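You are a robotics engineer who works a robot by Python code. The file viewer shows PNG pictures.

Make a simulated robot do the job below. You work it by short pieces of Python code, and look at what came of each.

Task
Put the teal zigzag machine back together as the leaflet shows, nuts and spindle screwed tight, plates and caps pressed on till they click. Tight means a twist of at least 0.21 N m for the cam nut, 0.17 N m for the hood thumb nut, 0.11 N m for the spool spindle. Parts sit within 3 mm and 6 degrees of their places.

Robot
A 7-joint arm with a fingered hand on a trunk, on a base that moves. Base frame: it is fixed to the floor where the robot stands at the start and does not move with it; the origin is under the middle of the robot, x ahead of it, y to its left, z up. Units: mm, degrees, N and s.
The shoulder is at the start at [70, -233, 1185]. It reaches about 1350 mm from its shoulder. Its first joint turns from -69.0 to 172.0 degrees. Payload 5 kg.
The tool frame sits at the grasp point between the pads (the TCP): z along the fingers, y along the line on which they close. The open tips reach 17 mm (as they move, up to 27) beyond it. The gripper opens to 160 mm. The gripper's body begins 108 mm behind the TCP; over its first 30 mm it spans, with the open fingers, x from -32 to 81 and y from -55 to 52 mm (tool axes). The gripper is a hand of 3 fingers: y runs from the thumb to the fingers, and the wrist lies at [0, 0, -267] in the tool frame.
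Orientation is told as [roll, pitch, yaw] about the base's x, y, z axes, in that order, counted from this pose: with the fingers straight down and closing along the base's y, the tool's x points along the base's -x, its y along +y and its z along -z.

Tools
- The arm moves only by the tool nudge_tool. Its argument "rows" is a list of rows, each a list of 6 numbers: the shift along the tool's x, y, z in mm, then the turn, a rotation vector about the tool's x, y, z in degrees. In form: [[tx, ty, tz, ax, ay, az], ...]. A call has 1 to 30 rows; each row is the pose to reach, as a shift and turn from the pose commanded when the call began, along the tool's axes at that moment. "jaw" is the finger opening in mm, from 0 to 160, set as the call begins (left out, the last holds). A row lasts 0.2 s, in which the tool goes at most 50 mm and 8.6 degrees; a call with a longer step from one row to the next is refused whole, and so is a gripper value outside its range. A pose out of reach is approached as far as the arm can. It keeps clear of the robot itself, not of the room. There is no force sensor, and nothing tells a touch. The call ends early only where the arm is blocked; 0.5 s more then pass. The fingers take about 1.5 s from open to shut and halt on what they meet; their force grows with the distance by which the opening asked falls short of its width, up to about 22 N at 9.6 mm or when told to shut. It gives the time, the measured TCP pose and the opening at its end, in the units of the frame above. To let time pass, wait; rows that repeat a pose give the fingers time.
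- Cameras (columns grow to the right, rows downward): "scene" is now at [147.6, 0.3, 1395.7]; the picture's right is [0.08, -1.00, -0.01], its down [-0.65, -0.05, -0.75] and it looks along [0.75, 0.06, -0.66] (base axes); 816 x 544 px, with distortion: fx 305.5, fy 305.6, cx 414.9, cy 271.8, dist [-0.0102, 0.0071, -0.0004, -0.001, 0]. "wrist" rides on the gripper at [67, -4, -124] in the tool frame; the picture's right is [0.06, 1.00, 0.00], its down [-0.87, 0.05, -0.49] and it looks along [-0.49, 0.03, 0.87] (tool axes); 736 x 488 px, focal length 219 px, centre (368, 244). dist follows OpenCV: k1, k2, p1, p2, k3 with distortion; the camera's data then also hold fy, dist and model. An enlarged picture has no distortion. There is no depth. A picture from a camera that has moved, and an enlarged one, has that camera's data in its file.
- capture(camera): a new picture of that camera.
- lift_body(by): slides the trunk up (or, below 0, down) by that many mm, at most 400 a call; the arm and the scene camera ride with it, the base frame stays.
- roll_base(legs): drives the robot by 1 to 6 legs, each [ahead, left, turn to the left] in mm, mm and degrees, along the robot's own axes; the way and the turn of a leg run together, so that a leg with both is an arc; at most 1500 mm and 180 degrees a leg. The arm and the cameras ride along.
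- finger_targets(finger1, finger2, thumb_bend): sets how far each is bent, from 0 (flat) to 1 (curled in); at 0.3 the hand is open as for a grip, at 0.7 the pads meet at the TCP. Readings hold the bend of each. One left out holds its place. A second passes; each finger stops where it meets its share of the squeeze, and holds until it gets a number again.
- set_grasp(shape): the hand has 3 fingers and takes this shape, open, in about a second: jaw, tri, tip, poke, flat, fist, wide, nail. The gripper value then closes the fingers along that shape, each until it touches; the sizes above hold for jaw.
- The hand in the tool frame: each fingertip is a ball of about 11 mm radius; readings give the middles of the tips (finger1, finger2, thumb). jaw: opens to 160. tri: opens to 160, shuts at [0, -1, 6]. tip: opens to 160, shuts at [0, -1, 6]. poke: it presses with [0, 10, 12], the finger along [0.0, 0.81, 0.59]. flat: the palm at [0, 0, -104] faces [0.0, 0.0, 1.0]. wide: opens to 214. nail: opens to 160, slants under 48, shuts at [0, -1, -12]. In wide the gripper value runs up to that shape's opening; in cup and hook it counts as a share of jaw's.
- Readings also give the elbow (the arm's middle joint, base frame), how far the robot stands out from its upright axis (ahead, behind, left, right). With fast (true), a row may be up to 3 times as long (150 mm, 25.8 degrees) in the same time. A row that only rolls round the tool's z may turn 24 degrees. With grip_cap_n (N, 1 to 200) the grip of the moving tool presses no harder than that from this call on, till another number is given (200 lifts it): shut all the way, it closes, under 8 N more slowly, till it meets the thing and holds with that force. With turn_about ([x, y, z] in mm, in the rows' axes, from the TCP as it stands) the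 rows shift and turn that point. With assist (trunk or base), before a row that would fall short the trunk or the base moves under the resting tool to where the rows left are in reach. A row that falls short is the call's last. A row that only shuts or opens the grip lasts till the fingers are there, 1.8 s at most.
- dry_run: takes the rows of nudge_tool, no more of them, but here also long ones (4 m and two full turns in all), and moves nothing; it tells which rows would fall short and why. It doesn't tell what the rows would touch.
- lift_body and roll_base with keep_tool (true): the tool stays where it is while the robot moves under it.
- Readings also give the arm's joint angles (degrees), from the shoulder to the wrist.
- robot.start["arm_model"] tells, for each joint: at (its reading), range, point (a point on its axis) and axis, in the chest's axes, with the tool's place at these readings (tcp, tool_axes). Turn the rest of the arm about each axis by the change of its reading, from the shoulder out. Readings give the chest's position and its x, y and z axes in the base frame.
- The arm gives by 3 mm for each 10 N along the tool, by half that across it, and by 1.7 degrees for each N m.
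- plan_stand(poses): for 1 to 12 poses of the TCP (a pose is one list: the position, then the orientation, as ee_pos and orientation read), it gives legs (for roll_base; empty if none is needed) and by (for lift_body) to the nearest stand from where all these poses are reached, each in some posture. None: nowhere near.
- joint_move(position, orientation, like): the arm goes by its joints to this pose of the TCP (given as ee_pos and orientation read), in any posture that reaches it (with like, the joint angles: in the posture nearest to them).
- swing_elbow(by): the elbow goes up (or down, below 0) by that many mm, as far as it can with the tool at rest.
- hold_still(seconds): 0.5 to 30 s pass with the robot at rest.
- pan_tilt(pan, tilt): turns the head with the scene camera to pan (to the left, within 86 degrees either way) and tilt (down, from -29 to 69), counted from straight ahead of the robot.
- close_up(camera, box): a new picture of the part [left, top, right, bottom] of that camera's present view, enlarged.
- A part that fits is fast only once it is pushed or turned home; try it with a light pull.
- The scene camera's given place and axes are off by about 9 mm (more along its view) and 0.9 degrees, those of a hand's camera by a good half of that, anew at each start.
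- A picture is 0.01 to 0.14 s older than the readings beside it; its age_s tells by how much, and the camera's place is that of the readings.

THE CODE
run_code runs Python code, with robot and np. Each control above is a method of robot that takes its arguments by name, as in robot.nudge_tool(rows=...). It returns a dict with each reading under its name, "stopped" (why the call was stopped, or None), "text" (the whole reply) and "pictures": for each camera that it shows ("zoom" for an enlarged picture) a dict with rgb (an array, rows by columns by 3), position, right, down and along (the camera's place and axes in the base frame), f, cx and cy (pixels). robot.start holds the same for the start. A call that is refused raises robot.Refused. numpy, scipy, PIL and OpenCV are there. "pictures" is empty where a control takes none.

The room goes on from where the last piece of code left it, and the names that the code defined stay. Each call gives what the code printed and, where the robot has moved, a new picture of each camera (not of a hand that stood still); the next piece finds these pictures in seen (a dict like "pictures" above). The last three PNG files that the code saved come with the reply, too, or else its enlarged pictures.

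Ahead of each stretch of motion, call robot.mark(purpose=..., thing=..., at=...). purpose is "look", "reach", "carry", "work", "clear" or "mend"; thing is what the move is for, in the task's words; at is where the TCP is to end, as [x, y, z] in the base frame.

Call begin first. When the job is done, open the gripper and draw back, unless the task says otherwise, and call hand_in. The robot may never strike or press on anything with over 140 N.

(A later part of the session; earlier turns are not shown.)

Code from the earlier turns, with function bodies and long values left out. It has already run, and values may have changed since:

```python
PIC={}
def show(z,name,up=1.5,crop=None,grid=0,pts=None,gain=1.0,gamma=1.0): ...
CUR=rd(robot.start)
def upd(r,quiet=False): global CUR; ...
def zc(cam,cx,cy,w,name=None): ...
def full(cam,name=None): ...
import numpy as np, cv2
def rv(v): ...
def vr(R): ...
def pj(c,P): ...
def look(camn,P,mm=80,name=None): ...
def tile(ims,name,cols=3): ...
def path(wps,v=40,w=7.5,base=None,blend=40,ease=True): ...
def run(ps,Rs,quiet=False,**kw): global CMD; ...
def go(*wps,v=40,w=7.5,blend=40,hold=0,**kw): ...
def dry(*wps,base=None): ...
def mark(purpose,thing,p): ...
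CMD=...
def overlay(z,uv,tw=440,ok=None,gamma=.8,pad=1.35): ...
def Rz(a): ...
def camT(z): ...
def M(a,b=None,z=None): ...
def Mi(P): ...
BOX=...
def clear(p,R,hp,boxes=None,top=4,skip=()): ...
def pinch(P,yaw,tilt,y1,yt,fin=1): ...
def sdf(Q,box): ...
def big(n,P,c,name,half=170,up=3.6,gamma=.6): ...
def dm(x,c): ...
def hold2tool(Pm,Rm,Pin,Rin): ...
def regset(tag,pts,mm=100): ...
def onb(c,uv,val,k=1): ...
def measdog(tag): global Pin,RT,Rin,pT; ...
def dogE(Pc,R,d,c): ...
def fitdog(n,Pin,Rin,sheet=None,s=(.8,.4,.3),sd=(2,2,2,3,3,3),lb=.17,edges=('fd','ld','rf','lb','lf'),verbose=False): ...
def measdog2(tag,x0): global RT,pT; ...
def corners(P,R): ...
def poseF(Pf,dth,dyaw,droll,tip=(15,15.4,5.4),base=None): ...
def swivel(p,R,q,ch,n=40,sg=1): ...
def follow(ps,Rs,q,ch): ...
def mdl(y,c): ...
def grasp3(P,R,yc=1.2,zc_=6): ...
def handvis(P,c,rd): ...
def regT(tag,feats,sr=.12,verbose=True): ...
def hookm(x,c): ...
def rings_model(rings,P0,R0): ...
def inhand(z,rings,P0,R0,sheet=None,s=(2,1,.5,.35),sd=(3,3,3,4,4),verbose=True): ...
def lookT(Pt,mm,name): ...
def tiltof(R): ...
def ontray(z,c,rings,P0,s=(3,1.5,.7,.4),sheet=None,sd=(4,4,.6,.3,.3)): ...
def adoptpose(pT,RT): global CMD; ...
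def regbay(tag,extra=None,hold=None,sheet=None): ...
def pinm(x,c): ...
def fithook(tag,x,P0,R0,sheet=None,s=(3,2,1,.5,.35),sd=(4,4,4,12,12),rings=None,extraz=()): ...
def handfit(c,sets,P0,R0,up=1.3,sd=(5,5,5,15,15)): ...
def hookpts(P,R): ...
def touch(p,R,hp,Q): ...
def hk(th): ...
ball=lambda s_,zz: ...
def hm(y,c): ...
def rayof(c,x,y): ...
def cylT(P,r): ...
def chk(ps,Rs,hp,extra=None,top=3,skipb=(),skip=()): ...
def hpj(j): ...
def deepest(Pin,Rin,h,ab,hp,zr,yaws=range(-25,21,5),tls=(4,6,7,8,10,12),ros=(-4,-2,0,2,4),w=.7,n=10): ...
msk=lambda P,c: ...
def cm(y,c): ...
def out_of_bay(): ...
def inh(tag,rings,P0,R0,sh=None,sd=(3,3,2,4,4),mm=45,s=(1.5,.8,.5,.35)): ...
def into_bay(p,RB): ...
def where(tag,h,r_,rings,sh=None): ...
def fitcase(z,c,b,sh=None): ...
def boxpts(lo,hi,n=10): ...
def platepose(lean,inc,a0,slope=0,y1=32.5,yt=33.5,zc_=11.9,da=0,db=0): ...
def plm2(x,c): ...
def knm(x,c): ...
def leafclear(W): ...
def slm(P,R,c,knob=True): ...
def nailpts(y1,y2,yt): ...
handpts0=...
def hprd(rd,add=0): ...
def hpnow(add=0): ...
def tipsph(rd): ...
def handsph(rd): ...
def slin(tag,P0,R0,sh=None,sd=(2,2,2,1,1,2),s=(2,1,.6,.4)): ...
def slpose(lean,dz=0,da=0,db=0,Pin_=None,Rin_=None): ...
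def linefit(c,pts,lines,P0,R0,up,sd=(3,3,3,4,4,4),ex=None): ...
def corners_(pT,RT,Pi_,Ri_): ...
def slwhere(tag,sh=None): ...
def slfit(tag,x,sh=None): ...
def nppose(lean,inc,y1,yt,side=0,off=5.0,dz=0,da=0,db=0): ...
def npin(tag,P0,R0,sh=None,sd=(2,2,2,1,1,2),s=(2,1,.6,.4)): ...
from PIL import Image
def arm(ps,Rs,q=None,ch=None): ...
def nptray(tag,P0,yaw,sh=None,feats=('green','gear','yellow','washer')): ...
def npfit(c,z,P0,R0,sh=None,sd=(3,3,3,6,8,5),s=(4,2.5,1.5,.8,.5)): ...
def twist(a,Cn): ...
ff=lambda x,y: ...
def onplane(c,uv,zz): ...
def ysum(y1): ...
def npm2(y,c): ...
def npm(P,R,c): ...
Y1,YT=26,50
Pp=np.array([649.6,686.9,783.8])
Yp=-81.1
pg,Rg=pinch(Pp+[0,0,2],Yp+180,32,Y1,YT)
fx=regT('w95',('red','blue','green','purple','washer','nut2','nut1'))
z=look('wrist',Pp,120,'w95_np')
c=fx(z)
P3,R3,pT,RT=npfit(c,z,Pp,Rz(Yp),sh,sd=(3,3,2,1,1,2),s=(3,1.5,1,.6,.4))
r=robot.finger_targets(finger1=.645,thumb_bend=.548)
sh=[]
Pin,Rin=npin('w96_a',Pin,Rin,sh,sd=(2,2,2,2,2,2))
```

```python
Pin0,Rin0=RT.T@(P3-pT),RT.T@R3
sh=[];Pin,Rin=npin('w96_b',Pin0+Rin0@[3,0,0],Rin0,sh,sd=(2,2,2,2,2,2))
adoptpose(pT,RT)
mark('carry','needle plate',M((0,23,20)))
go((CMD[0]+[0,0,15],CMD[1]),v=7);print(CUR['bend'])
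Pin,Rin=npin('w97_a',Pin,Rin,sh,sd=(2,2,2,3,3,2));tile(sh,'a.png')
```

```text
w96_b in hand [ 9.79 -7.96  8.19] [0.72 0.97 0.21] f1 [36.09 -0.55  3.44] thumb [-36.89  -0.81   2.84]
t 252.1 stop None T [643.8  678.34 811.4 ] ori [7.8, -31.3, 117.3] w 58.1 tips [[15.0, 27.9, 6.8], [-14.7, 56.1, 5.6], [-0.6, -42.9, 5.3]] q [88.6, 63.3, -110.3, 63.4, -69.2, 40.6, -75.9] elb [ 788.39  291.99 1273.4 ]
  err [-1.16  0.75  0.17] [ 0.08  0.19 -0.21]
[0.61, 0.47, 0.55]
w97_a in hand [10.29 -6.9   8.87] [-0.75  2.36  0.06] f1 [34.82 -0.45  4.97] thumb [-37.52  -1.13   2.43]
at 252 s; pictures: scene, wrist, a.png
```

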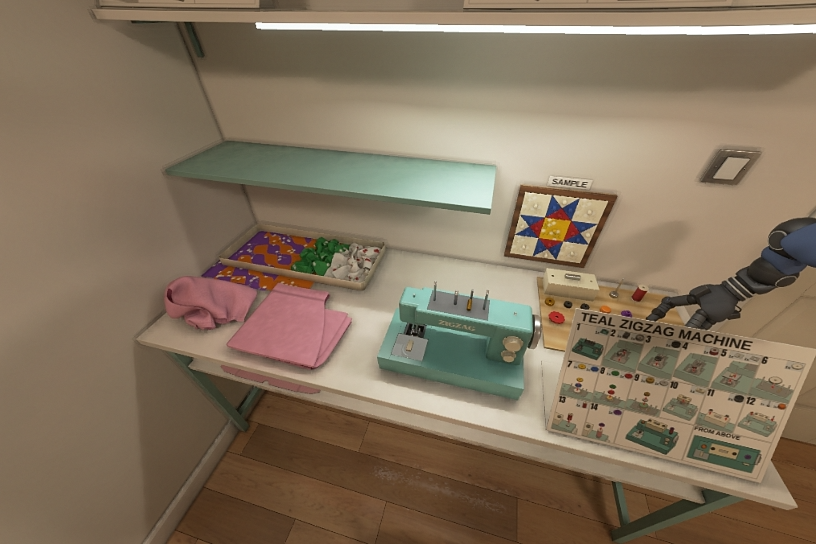

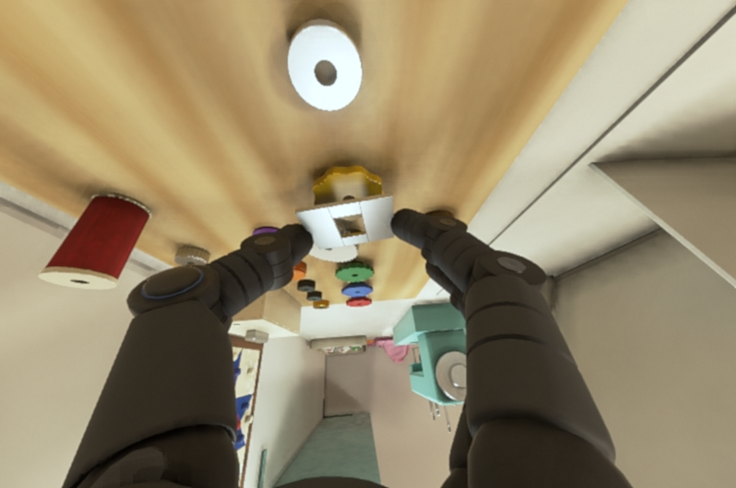

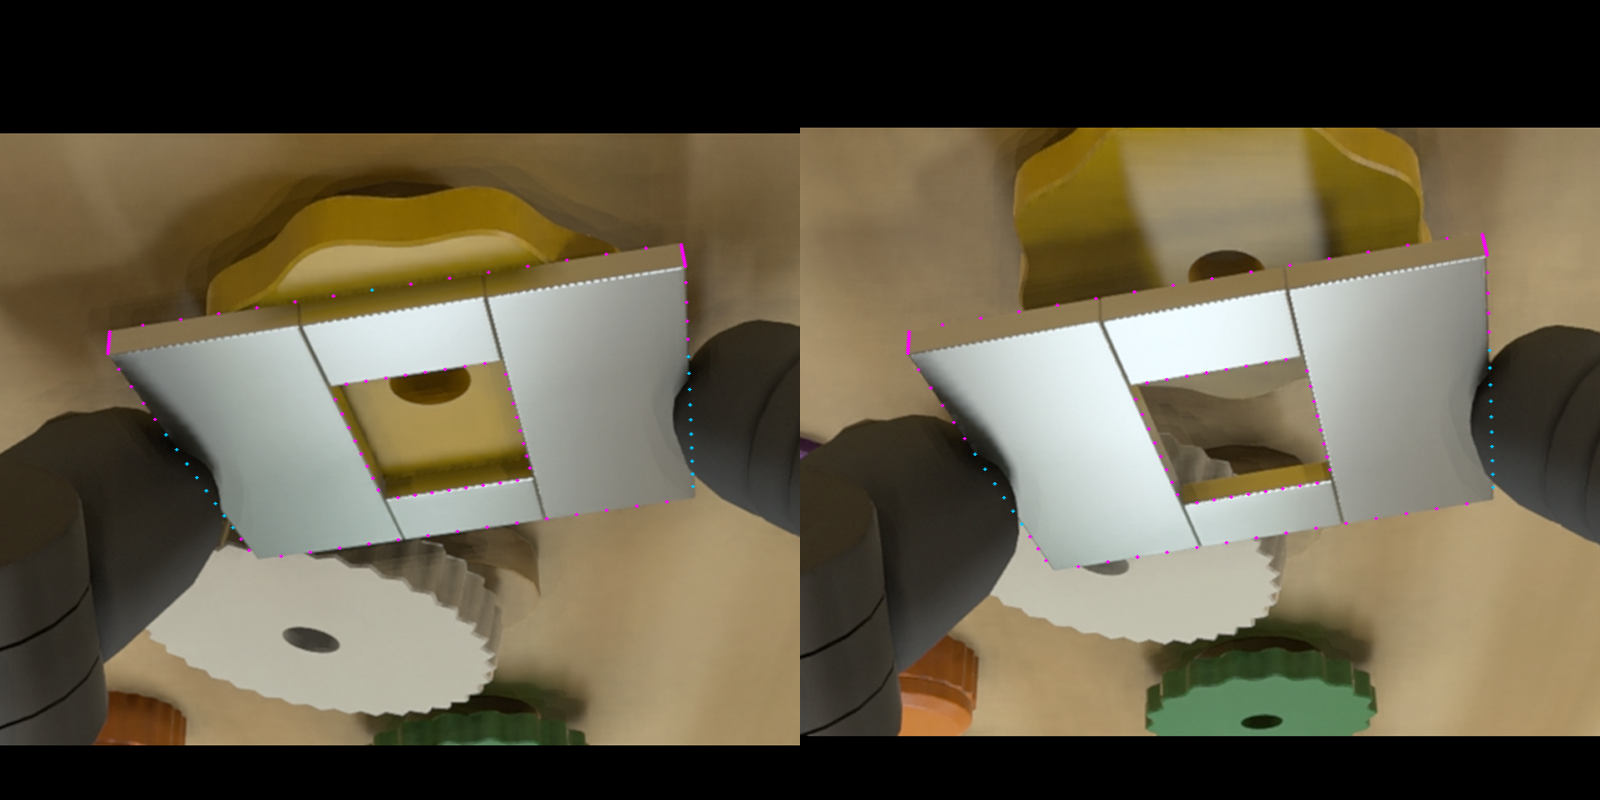

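```python
def ftip(z):
    c=camT(z);o=[]
    for k,(t0,r_,a) in {0:([15,27.9,6.3],10.4,(200,290)),2:([0,-43,5],11.7,(250,300))}.items():
        zz=z
    return o
r=robot.hold_still(seconds=1);upd(r)
sh=[];Pin2,Rin2=npin('w98_a',Pin,Rin,sh,sd=(2,2,2,3,3,2));print(Pin2-Pin,vr(Rin.T@Rin2))
ims=[]
for k in('w96_b','w97_a','w98_a'):
    zz=PIC[k];cc=camT(zz);R_=np.eye(3)
    uv=pj(cc,np.array([[15,22,6.]]))[0];ims.append(overlay(zz,np.array([uv-[70,70],uv+[70,70]]),500,gamma=.6))
tile(ims,'a.png')
```

```text
t 253.1 stop None T [643.86 678.06 811.2 ] ori [7.8, -31.3, 117.3] w 58.1 tips [[15.0, 27.9, 6.8], [-14.7, 56.1, 5.6], [-0.6, -42.9, 5.3]] q [88.6, 63.3, -110.4, 63.4, -69.2, 40.6, -75.9] elb [ 785.03  292.06 1272.9 ]
w98_a in hand [10.14 -7.03  9.15] [-0.86  2.29  0.1 ] f1 [34.97 -0.23  5.11] thumb [-37.37  -0.87   2.66]
[-0.15 -0.13  0.28] [-0.1  -0.07  0.03]
at 253 s; pictures: scene, wrist, a.png
```

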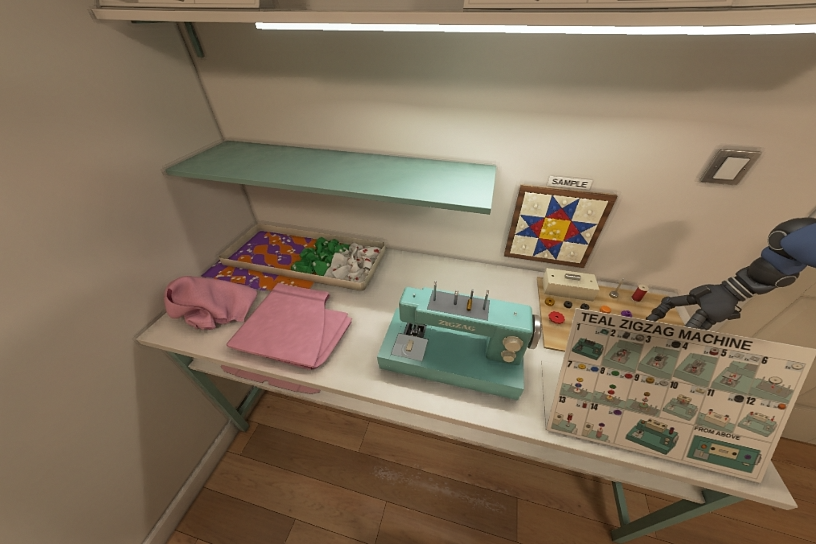

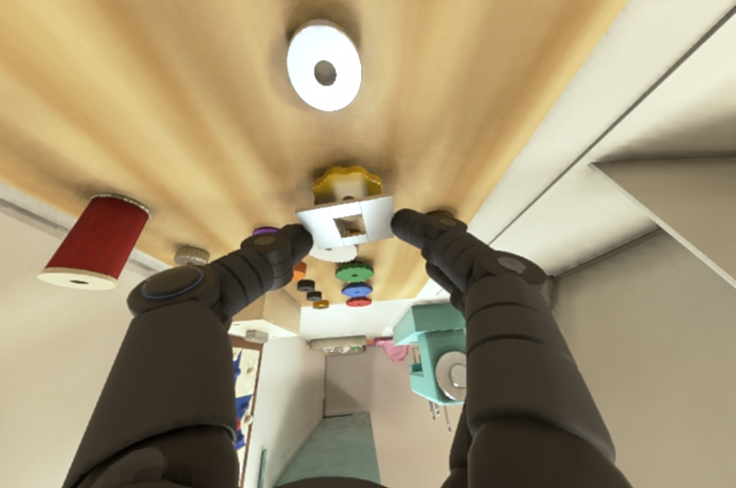

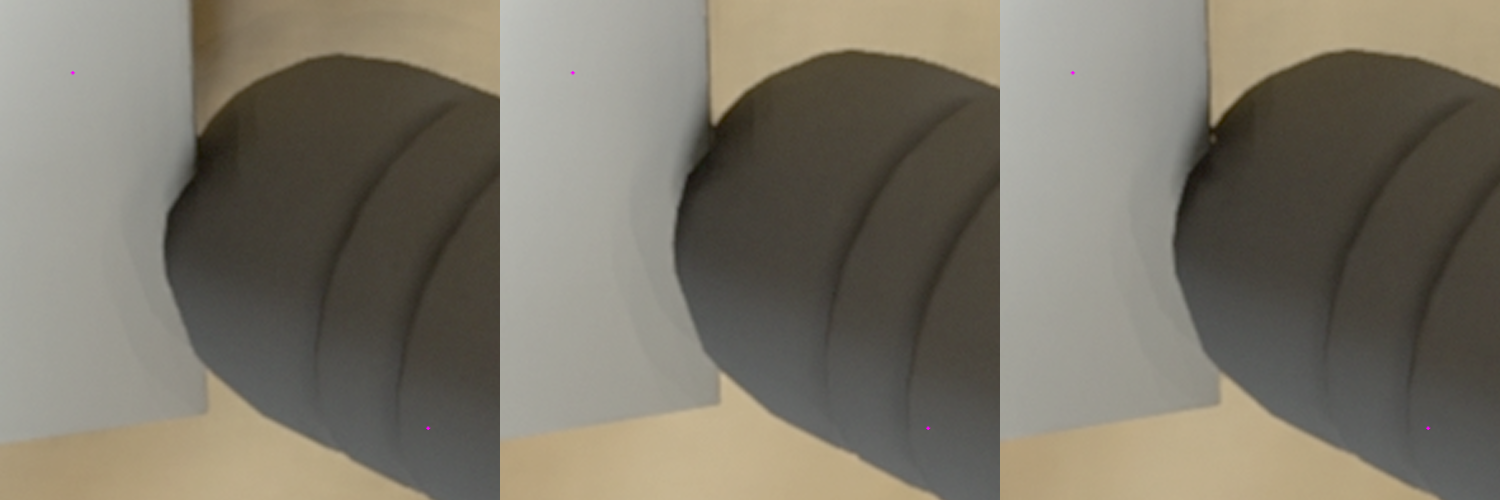

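```python
Pin,Rin=Pin2,Rin2
# plate frame for the machine: x along +a, y along +b
Rm_in=Rin@Rz(180); R_t=Rz(1)@rv([0,0,0])@Rm_in.T; print('tool y',R_t[:,1],'tool z',R_t[:,2])
g=np.array([[x,y,zz] for x in np.linspace(-28,28,29) for y in np.linspace(-22.5,22.5,31) for zz in(0,-3) if not(abs(x)<8.9 and abs(y)<11.9)])
hpP=handpts0(28.8,56,43)
def npstate(b,zc_,inc,a=0,roll=0):
    Rm=rv([inc,0,0])@rv([0,roll,0]);p,R=hold2tool((a,b,zc_),Rm,Pin,Rm_in);Q=np.array([a,b,zc_])+g@Rm.T
    pc=min((round(float(sdf(Q,BOX[k]).min()),1),k) for k in('foot','knob','slide','dog','bars','bedB'))
    cl=clear(p,R,hpP,top=12);hi=[e for e in cl if e[2] in('head','arm','foot','clamp','bars')][:2]
    return p,R,pc,hi
for b in(-40,-25,-12,-5,2,6,10,14,18,23.3):
    best=[]
    for inc in range(-4,26,2):
        for zc_ in np.arange(9.5,22,.5):
            p,R,pc,hi=npstate(b,zc_,inc)
            h=min([e[0] for e in hi]+[30]);best.append((min(pc[0],h/2),inc,zc_,pc,hi))
    best.sort(key=lambda o:-o[0]);print(b,best[0])
```

```text
tool y [-0.98  0.14  0.16] tool z [-0.06  0.52 -0.85]
-40 (8.3, 8, np.float64(21.5), (8.7, 'knob'), [(16.6, 'f2d', 'head'), (17.9, 'f2tip', 'head')])
-25 (6.45, 4, np.float64(19.5), (6.9, 'knob'), [(12.9, 'f2d', 'head'), (12.9, 'f2m', 'head')])
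-12 (5.1, 14, np.float64(21.5), (5.1, 'knob'), [(12.3, 'f2d', 'head'), (12.3, 'f2m', 'head')])
-5 (2.8, 20, np.float64(21.5), (2.8, 'bars'), [(12.2, 'f2m', 'head'), (12.3, 'f2d', 'head')])
2 (0.85, 4, np.float64(13.5), (0.9, 'knob'), [(1.7, 'f2p', 'head'), (6.5, 'thp', 'arm')])
6 (2.65, 10, np.float64(10.0), (2.9, 'foot'), [(5.3, 'f2p', 'head'), (10.3, 'f2m', 'head')])
10 (2.1, 12, np.float64(10.0), (2.1, 'foot'), [(4.8, 'f2p', 'head'), (10.2, 'f2m', 'head')])
14 (1.4, 14, np.float64(10.0), (1.4, 'foot'), [(4.3, 'f2p', 'head'), (10.2, 'f2m', 'head')])
18 (0.9, 14, np.float64(9.5), (1.1, 'slide'), [(1.8, 'f2p', 'head'), (9.7, 'thp', 'arm')])
23.3 (1.0, 18, np.float64(9.5), (1.0, 'bars'), [(2.3, 'f2p', 'head'), (10.2, 'f2m', 'head')])
at 253 s; pictures: none, as the robot has not moved
```

```python
footT=([-8.1,11.3,16.8],[8.1,43,65],0)
HB={k:BOX[k] for k in('head','arm','clamp','bars','foot')}
S_,L_=hpP
def npq(b,zc_,inc,a=0,roll=0,yaw=0):
    Rm=Rz(yaw)@rv([inc,0,0])@rv([0,roll,0]);p,R=hold2tool((a,b,zc_),Rm,Pin,Rm_in);Q=np.array([a,b,zc_])+g@Rm.T;H=Mi(p+S_[:,:3]@R.T)
    return dict(p=p,R=R,foot=sdf(Q,footT).min(),knob=sdf(Q,BOX['knob']).min(),low=Q[:,2].min(),hand=min((sdf(H,bx)-S_[:,3]).min() for bx in HB.values()),tip=H[np.isin(L_,['f1tip','thtip']),2])
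for b in(-45,-30,-20,-12,-5,0,3,6,10,14,18,21):
    best=[]
    for a in(0,-4) if b<15 else (0,):
      for roll in(-2,):
        for inc in range(-4,24,2):
            for zc_ in np.arange(9,26,.5):
                s=npq(b,zc_,inc,a,roll);best.append((round(min(s['foot'],s['knob'],s['hand']/2.5,s['tip'].min()-11.5,(s['low']+.5 if b<20 else 9)),1),a,inc,zc_,{k:np.round(v,1) for k,v in s.items() if k not in'pR'}))
    best.sort(key=lambda o:-o[0]);print(b,best[0])
```

```text
-45 (np.float64(9.5), -4, 10, np.float64(21.5), {'foot': np.float64(33.6), 'knob': np.float64(9.5), 'low': np.float64(13.7), 'hand': np.float64(23.7), 'tip': array([26.2, 26.4])})
-30 (np.float64(7.7), -4, 2, np.float64(19.5), {'foot': np.float64(18.7), 'knob': np.float64(7.7), 'low': np.float64(14.7), 'hand': np.float64(19.3), 'tip': array([24.2, 24.4])})
-20 (np.float64(7.3), -4, 8, np.float64(21.5), {'foot': np.float64(8.6), 'knob': np.float64(7.3), 'low': np.float64(14.4), 'hand': np.float64(18.2), 'tip': array([26.2, 26.4])})
-12 (np.float64(3.3), -4, -2, np.float64(14.0), {'foot': np.float64(3.3), 'knob': np.float64(3.4), 'low': np.float64(9.2), 'hand': np.float64(9.8), 'tip': array([18.8, 18.9])})
-5 (np.float64(2.4), -4, 0, np.float64(13.5), {'foot': np.float64(2.9), 'knob': np.float64(2.4), 'low': np.float64(9.5), 'hand': np.float64(6.3), 'tip': array([18.3, 18.4])})
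0 (np.float64(1.6), -4, 2, np.float64(13.5), {'foot': np.float64(2.1), 'knob': np.float64(1.6), 'low': np.float64(8.7), 'hand': np.float64(4.6), 'tip': array([18.2, 18.4])})
3 (np.float64(1.0), 0, 4, np.float64(14.0), {'foot': np.float64(1.0), 'knob': np.float64(1.3), 'low': np.float64(8.5), 'hand': np.float64(3.8), 'tip': array([18.7, 18.9])})
6 (np.float64(3.2), -4, 8, np.float64(10.0), {'foot': np.float64(3.3), 'knob': np.float64(3.4), 'low': np.float64(2.9), 'hand': np.float64(9.2), 'tip': array([14.7, 14.9])})
10 (np.float64(2.5), -4, 8, np.float64(9.5), {'foot': np.float64(3.8), 'knob': np.float64(7.4), 'low': np.float64(2.4), 'hand': np.float64(6.3), 'tip': array([14.2, 14.4])})
14 (np.float64(2.3), -4, 10, np.float64(10.0), {'foot': np.float64(2.5), 'knob': np.float64(11.5), 'low': np.float64(2.2), 'hand': np.float64(5.8), 'tip': array([14.7, 14.9])})
18 (np.float64(1.1), 0, 12, np.float64(9.5), {'foot': np.float64(2.3), 'knob': np.float64(15.6), 'low': np.float64(0.9), 'hand': np.float64(2.8), 'tip': array([14.1, 14.3])})
21 (np.float64(1.3), 0, 16, np.float64(9.0), {'foot': np.float64(1.3), 'knob': np.float64(19.0), 'low': np.float64(-1.0), 'hand': np.float64(4.4), 'tip': array([13.5, 13.8])})
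at 253 s; pictures: none, as the robot has not moved
```

```python
def W(b,zc_,inc,a=0,roll=-2,yaw=0):
    s=npq(b,zc_,inc,a,roll,yaw);return s['p'],s['R']
for w_ in[(-62,48,6,-8),(-25,17,2,-8),(-12,14,0,-8),(5,13.7,1,-8),(7,11.5,7,-7),(14,10.5,12,-4),(20,10.5,15,-1),(21,8.3,19,0)]:
    s=npq(*w_,-2);print(w_,{k:np.round(v,1) for k,v in s.items() if k not in'pR'})
p0,R0_=W(-62,48,6,-8)
def lev(yaw,inc=0): return Rz(yaw)@rv([inc,0,0])@rv([0,-2,0])@Rm_in.T
wps=[(CMD[0]+[-15,5,70],CMD[1]),(np.array([480,690,1010.]),lev(80,-6)),(np.array([290,610,1075.]),lev(45,-8)),(M((110,-50,250)),lev(15,-4)),(M((0,-95,170)),lev(1,3)),(p0+[0,-12,30],R0_),(p0,R0_)]
ps,Rs=path(wps,40,7);o=arm(ps,Rs);print(len(ps),[(round(leafclear(x[3])),round(x[2])) for x in o],o[-1][0].round(),o[-1][3][3])
print(chk(ps,Rs,hpP,top=5));dry(*wps,W(-12,14,0,-8),W(21,8.3,19,0))
```

```text
(-62, 48, 6, -8) {'foot': np.float64(50.6), 'knob': np.float64(38.2), 'low': np.float64(41.7), 'hand': np.float64(28.5), 'tip': array([52.7, 52.9])}
(-25, 17, 2, -8) {'foot': np.float64(13.8), 'knob': np.float64(5.3), 'low': np.float64(12.2), 'hand': np.float64(22.4), 'tip': array([21.7, 21.9])}
(-12, 14, 0, -8) {'foot': np.float64(2.4), 'knob': np.float64(3.1), 'low': np.float64(10.0), 'hand': np.float64(12.5), 'tip': array([18.8, 18.9])}
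(5, 13.7, 1, -8) {'foot': np.float64(2.1), 'knob': np.float64(3.3), 'low': np.float64(9.3), 'hand': np.float64(-1.1), 'tip': array([18.4, 18.6])}
(7, 11.5, 7, -7) {'foot': np.float64(2.1), 'knob': np.float64(4.4), 'low': np.float64(4.8), 'hand': np.float64(6.4), 'tip': array([16.2, 16.4])}
(14, 10.5, 12, -4) {'foot': np.float64(1.2), 'knob': np.float64(11.6), 'low': np.float64(1.9), 'hand': np.float64(8.3), 'tip': array([15.1, 15.3])}
(20, 10.5, 15, -1) {'foot': np.float64(0.2), 'knob': np.float64(17.9), 'low': np.float64(0.8), 'hand': np.float64(5.1), 'tip': array([15.1, 15.3])}
(21, 8.3, 19, 0) {'foot': np.float64(0.9), 'knob': np.float64(19.4), 'low': np.float64(-2.8), 'hand': np.float64(7.0), 'tip': array([12.8, 13. ])}
28 [(139, 13), (163, 11), (183, 10), (200, 11), (218, 11), (238, 11), (257, 11), (269, 12), (276, 13), (283, 13), (291, 13), (300, 12), (305, 11), (303, 10), (302, 9), (308, 7), (319, 5), (332, 3), (348, 0), (369, 0), (385, 0), (399, 0), (418, 0), (433, 0), (425, 0), (405, 0), (387, 1), (379, 1)] [ 106.   -5. -121.  127.  -83.  -31.  154.] [ 187.83  449.26 1428.16]
[(28.5, 'f2tip', 'head', 28), (32.4, 'thtip', 'tray', 1), (33.6, 'f1tip', 'postR', 17), (37.9, 'thtip', 'arm', 27), (39.3, 'thtip', 'knob', 28)]
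every row is in reach
fingertips at the last pose, as now bent (base frame): [[375.0, 305.0, 833.0], [381.0, 334.0, 862.0], [414.0, 244.0, 834.0]]
at 253 s; pictures: scene, wrist
```

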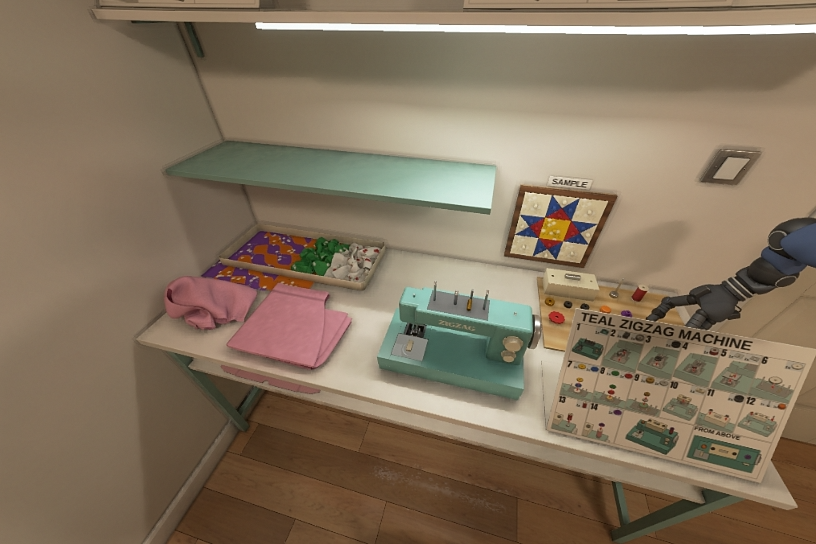

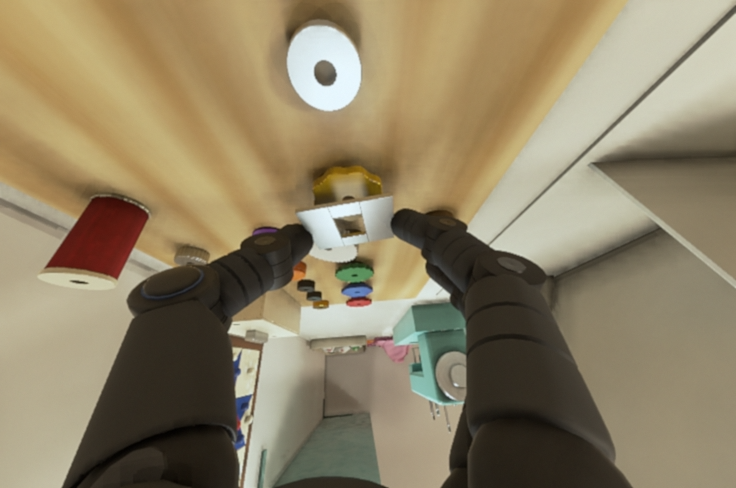

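```python
ps,Rs=path(wps,38,6.8);print(len(ps))
mark('carry','needle plate',W(21,8.3,19,0)[0])
run(ps,Rs);print(CUR['bend'])
sh=[];Pin,Rin=npin('w99_a',Pin,Rin,sh,sd=(2,2,2,3,3,2));tile(sh,'a.png')
```

```text
29
t 260.0 stop None T [-38.67 400.32 883.  ] ori [10.1, -35.8, 18.2] w 52.9 tips [[15.0, 22.3, 5.6], [-14.7, 56.1, 5.6], [0.2, -43.4, 5.3]] q [113.9, -10.4, -128.2, 127.8, -71.5, -29.0, 156.7] elb [ 141.74  405.21 1496.6 ]
  err [ 0.13 -1.71 -0.59] [-0.1   0.18 -0.03]
[0.64, 0.47, 0.54]
w99_a in hand [10.3  -7.58  8.17] [ 0.17  2.08 -1.55] f1 [29.99  1.48  4.45] thumb [-37.24  -2.54   2.07]
at 260 s; pictures: scene, wrist, a.png
```

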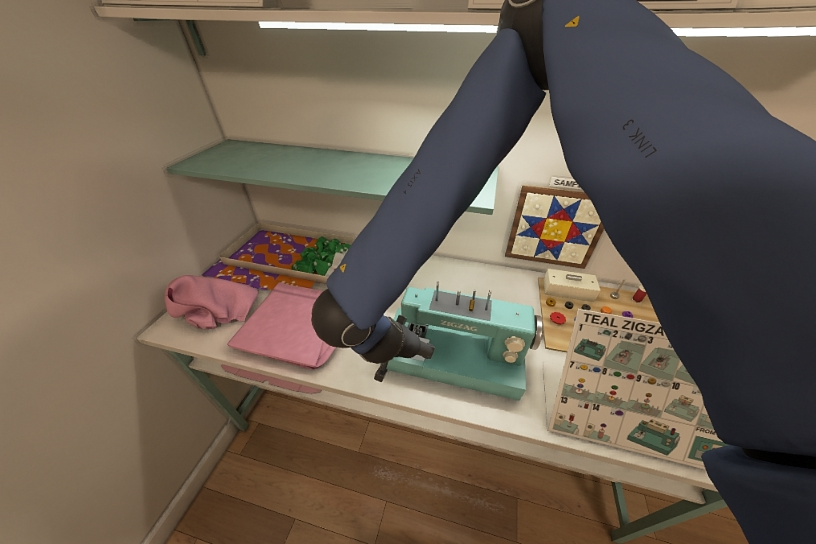

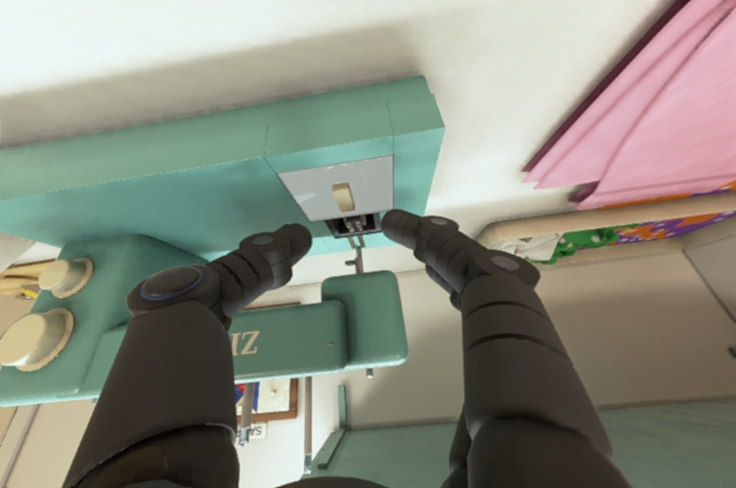

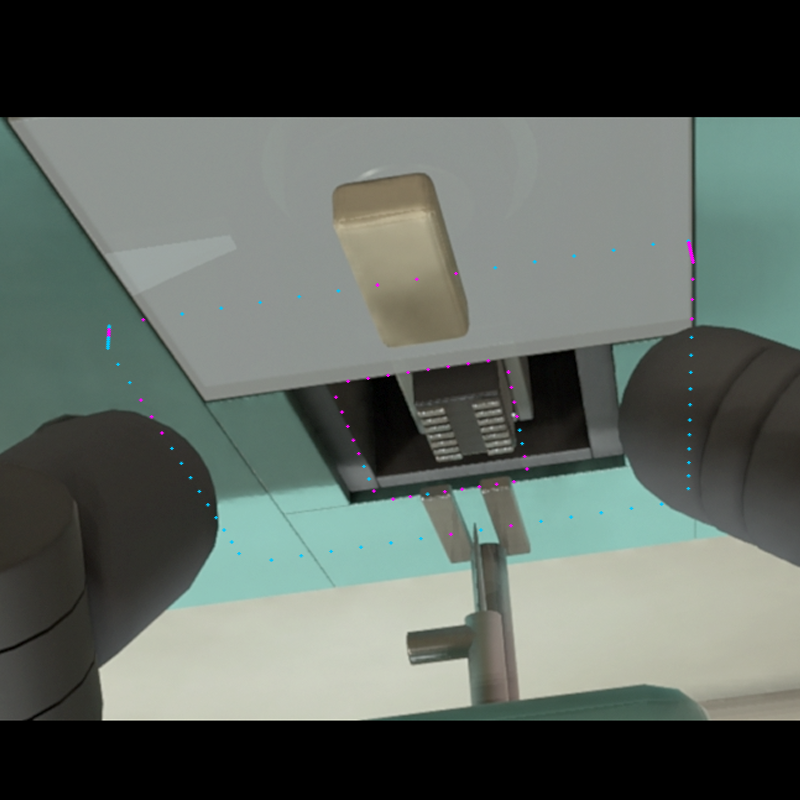

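```python
zs=full('scene','s99')
a=zc('scene',600,300,200,'s99_a');b=zc('scene',480,350,200,'s99_b');d=zc('scene',620,480,260,'s99_c')
Image.fromarray(cv2.resize(a['rgb'],None,fx=1.5,fy=1.5,interpolation=cv2.INTER_CUBIC)).save('a.png')
Image.fromarray(cv2.resize(b['rgb'],None,fx=1.5,fy=1.5,interpolation=cv2.INTER_CUBIC)).save('b.png')
Image.fromarray(d['rgb']).save('c.png')
```

```text
at 260 s; pictures: a.png, b.png, c.png
```

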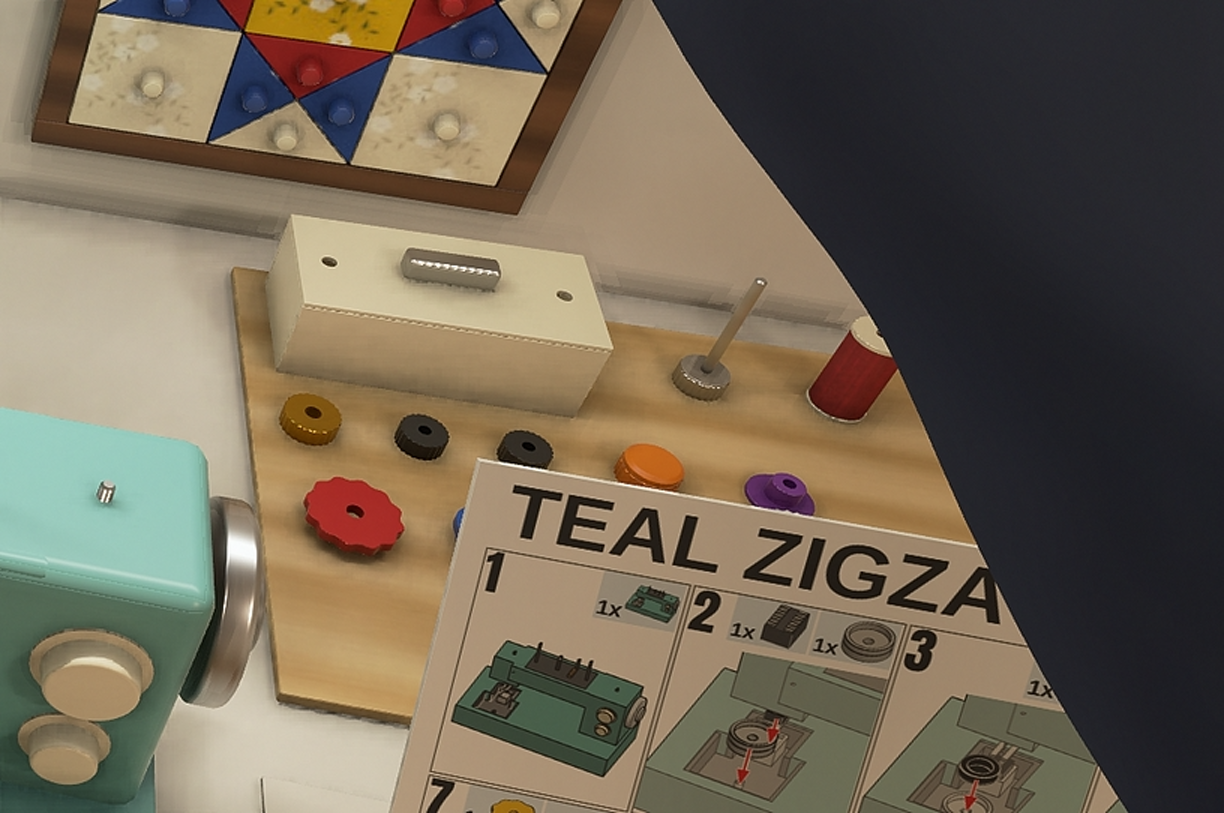

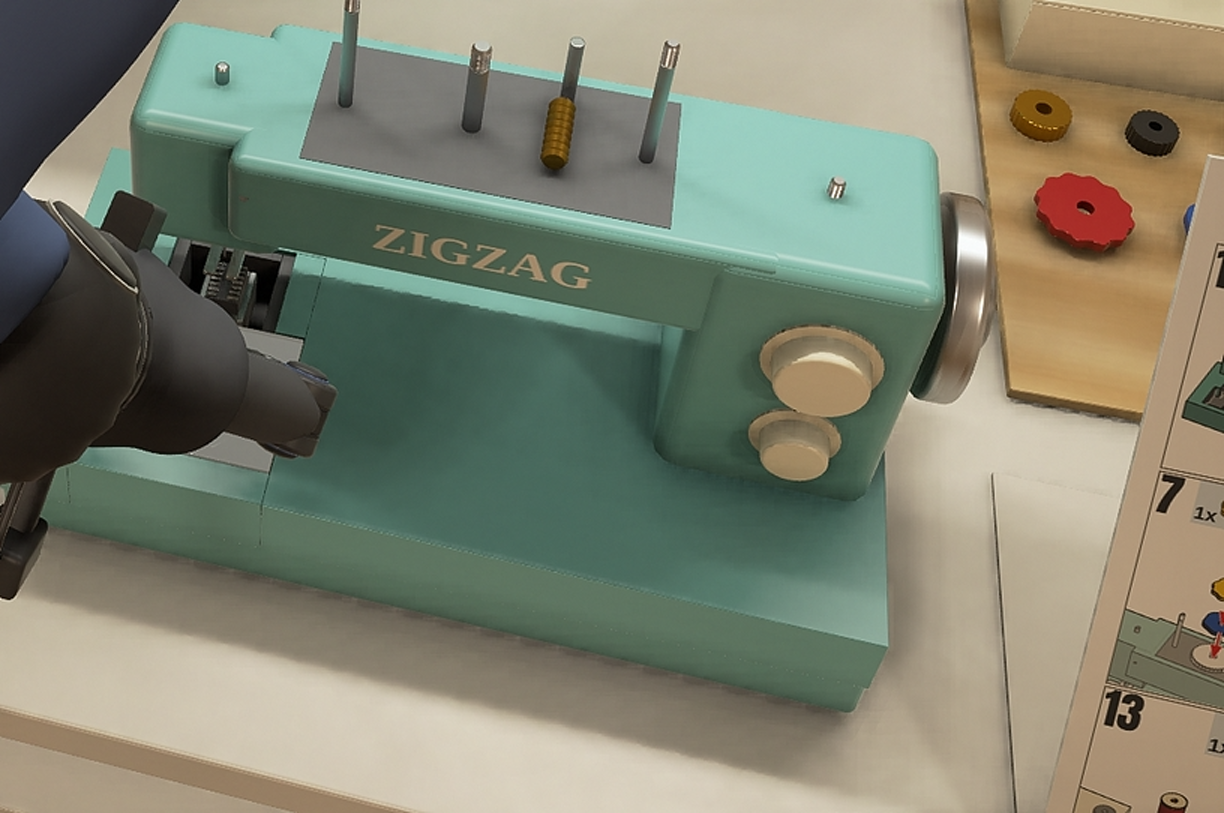

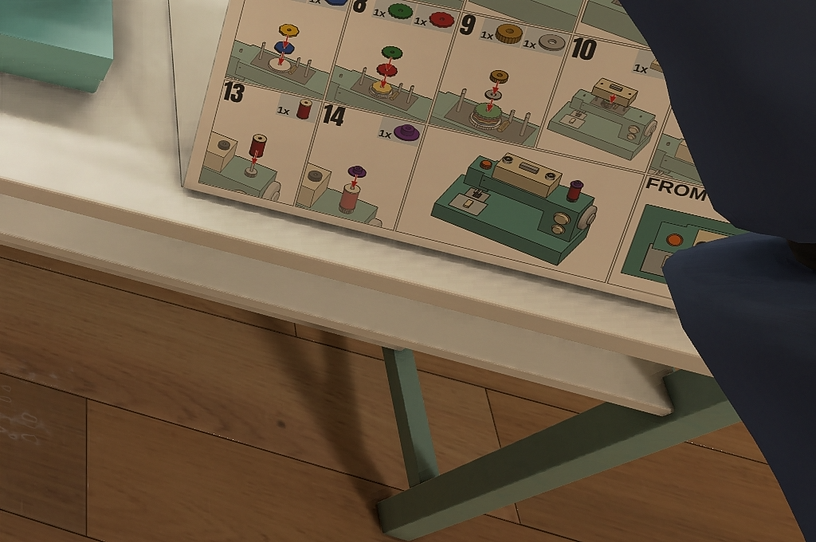

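```python
a=zc('scene',400,450,300,'s99_d');b=zc('scene',440,290,170,'s99_e');
Image.fromarray(cv2.resize(a['rgb'],None,fx=1.5,fy=1.5,interpolation=cv2.INTER_CUBIC)).save('a.png')
Image.fromarray(cv2.resize(b['rgb'],None,fx=1.5,fy=1.5,interpolation=cv2.INTER_CUBIC)).save('b.png')
show(full('wrist','w99'),'c.png',up=2.2,gamma=.8)
```

```text
at 260 s; pictures: a.png, b.png, c.png
```

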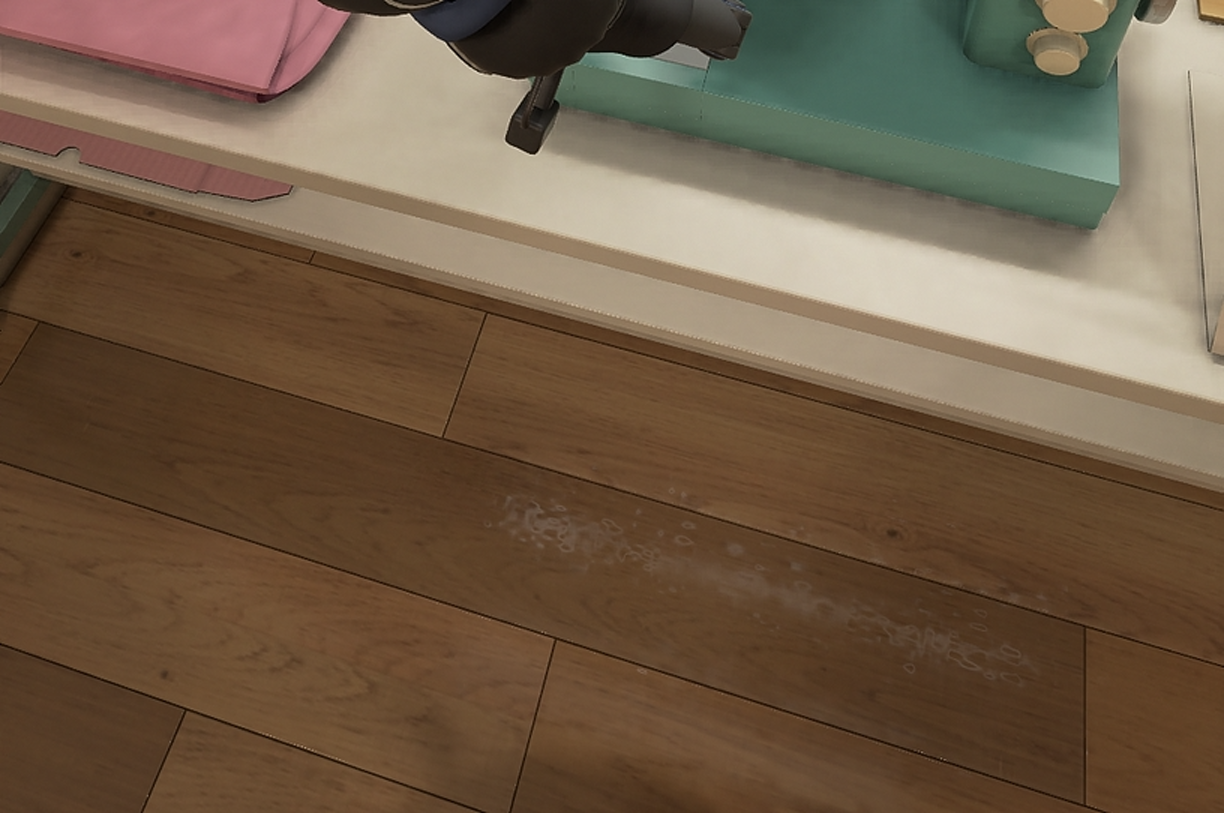

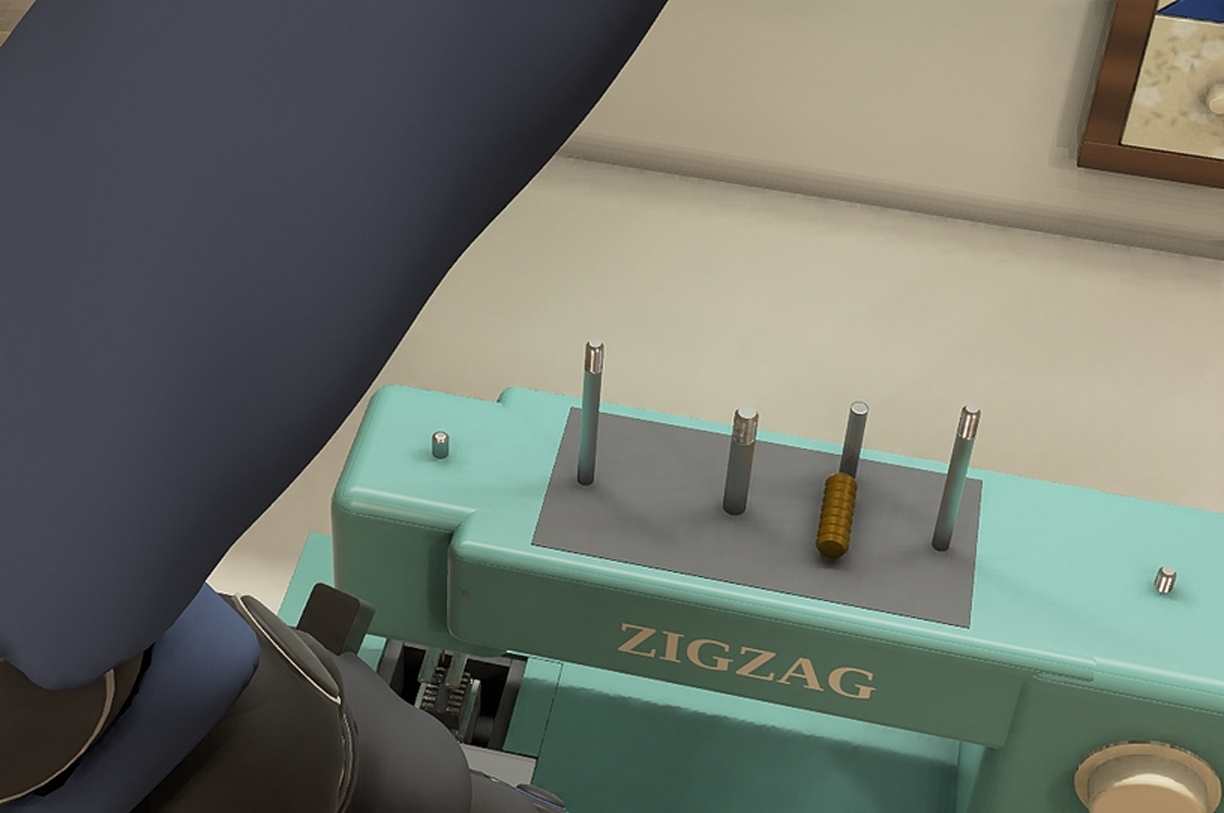

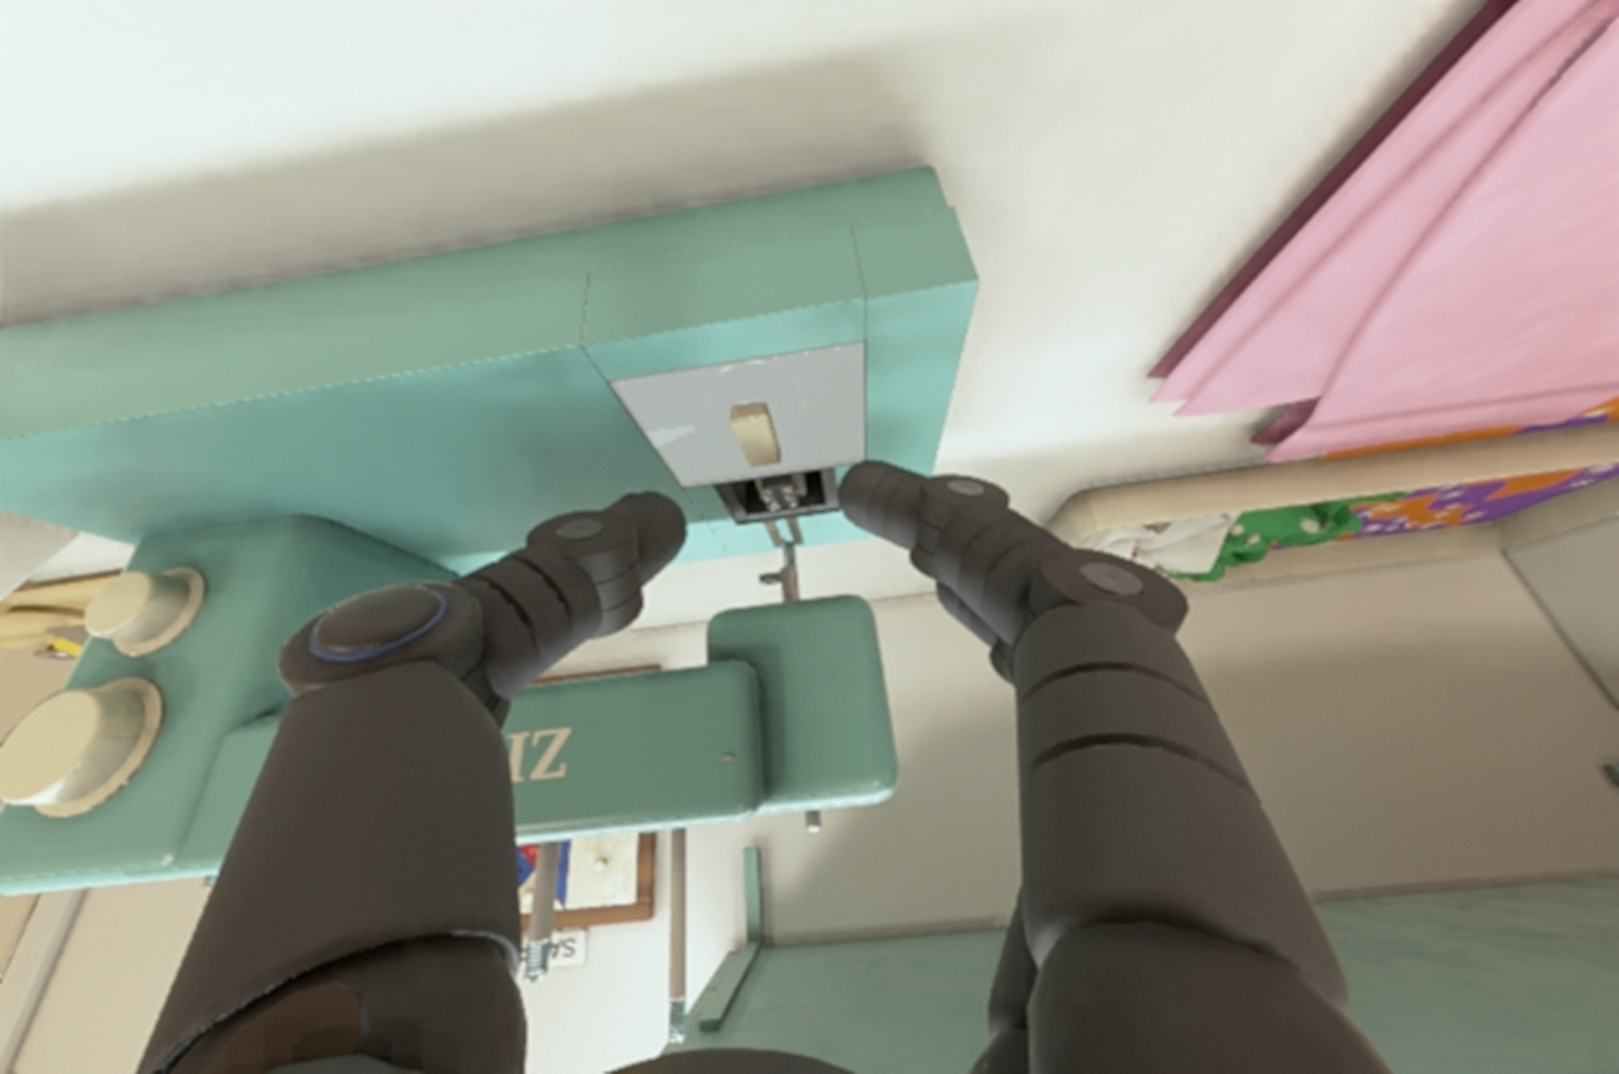

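```python
a=zc('wrist',62,290,122,'w99_tray');show(a,'a.png',up=1.6,gamma=.8)
for i,P in enumerate([(-38,-70,-3),(38,-70,-3),(0,25,-3)]): look('wrist',M(P),95,f'w99_r{i}')
look('wrist',M((0,25,20)),70,'w99_foot');look('wrist',M((0,20,70)),120,'w99_head');look('wrist',M((0,-35,4)),60,'w99_knob')
show(PIC['w99_foot'],'b.png',up=1.6,gamma=.8)
```

```text
at 260 s; pictures: a.png, b.png
```

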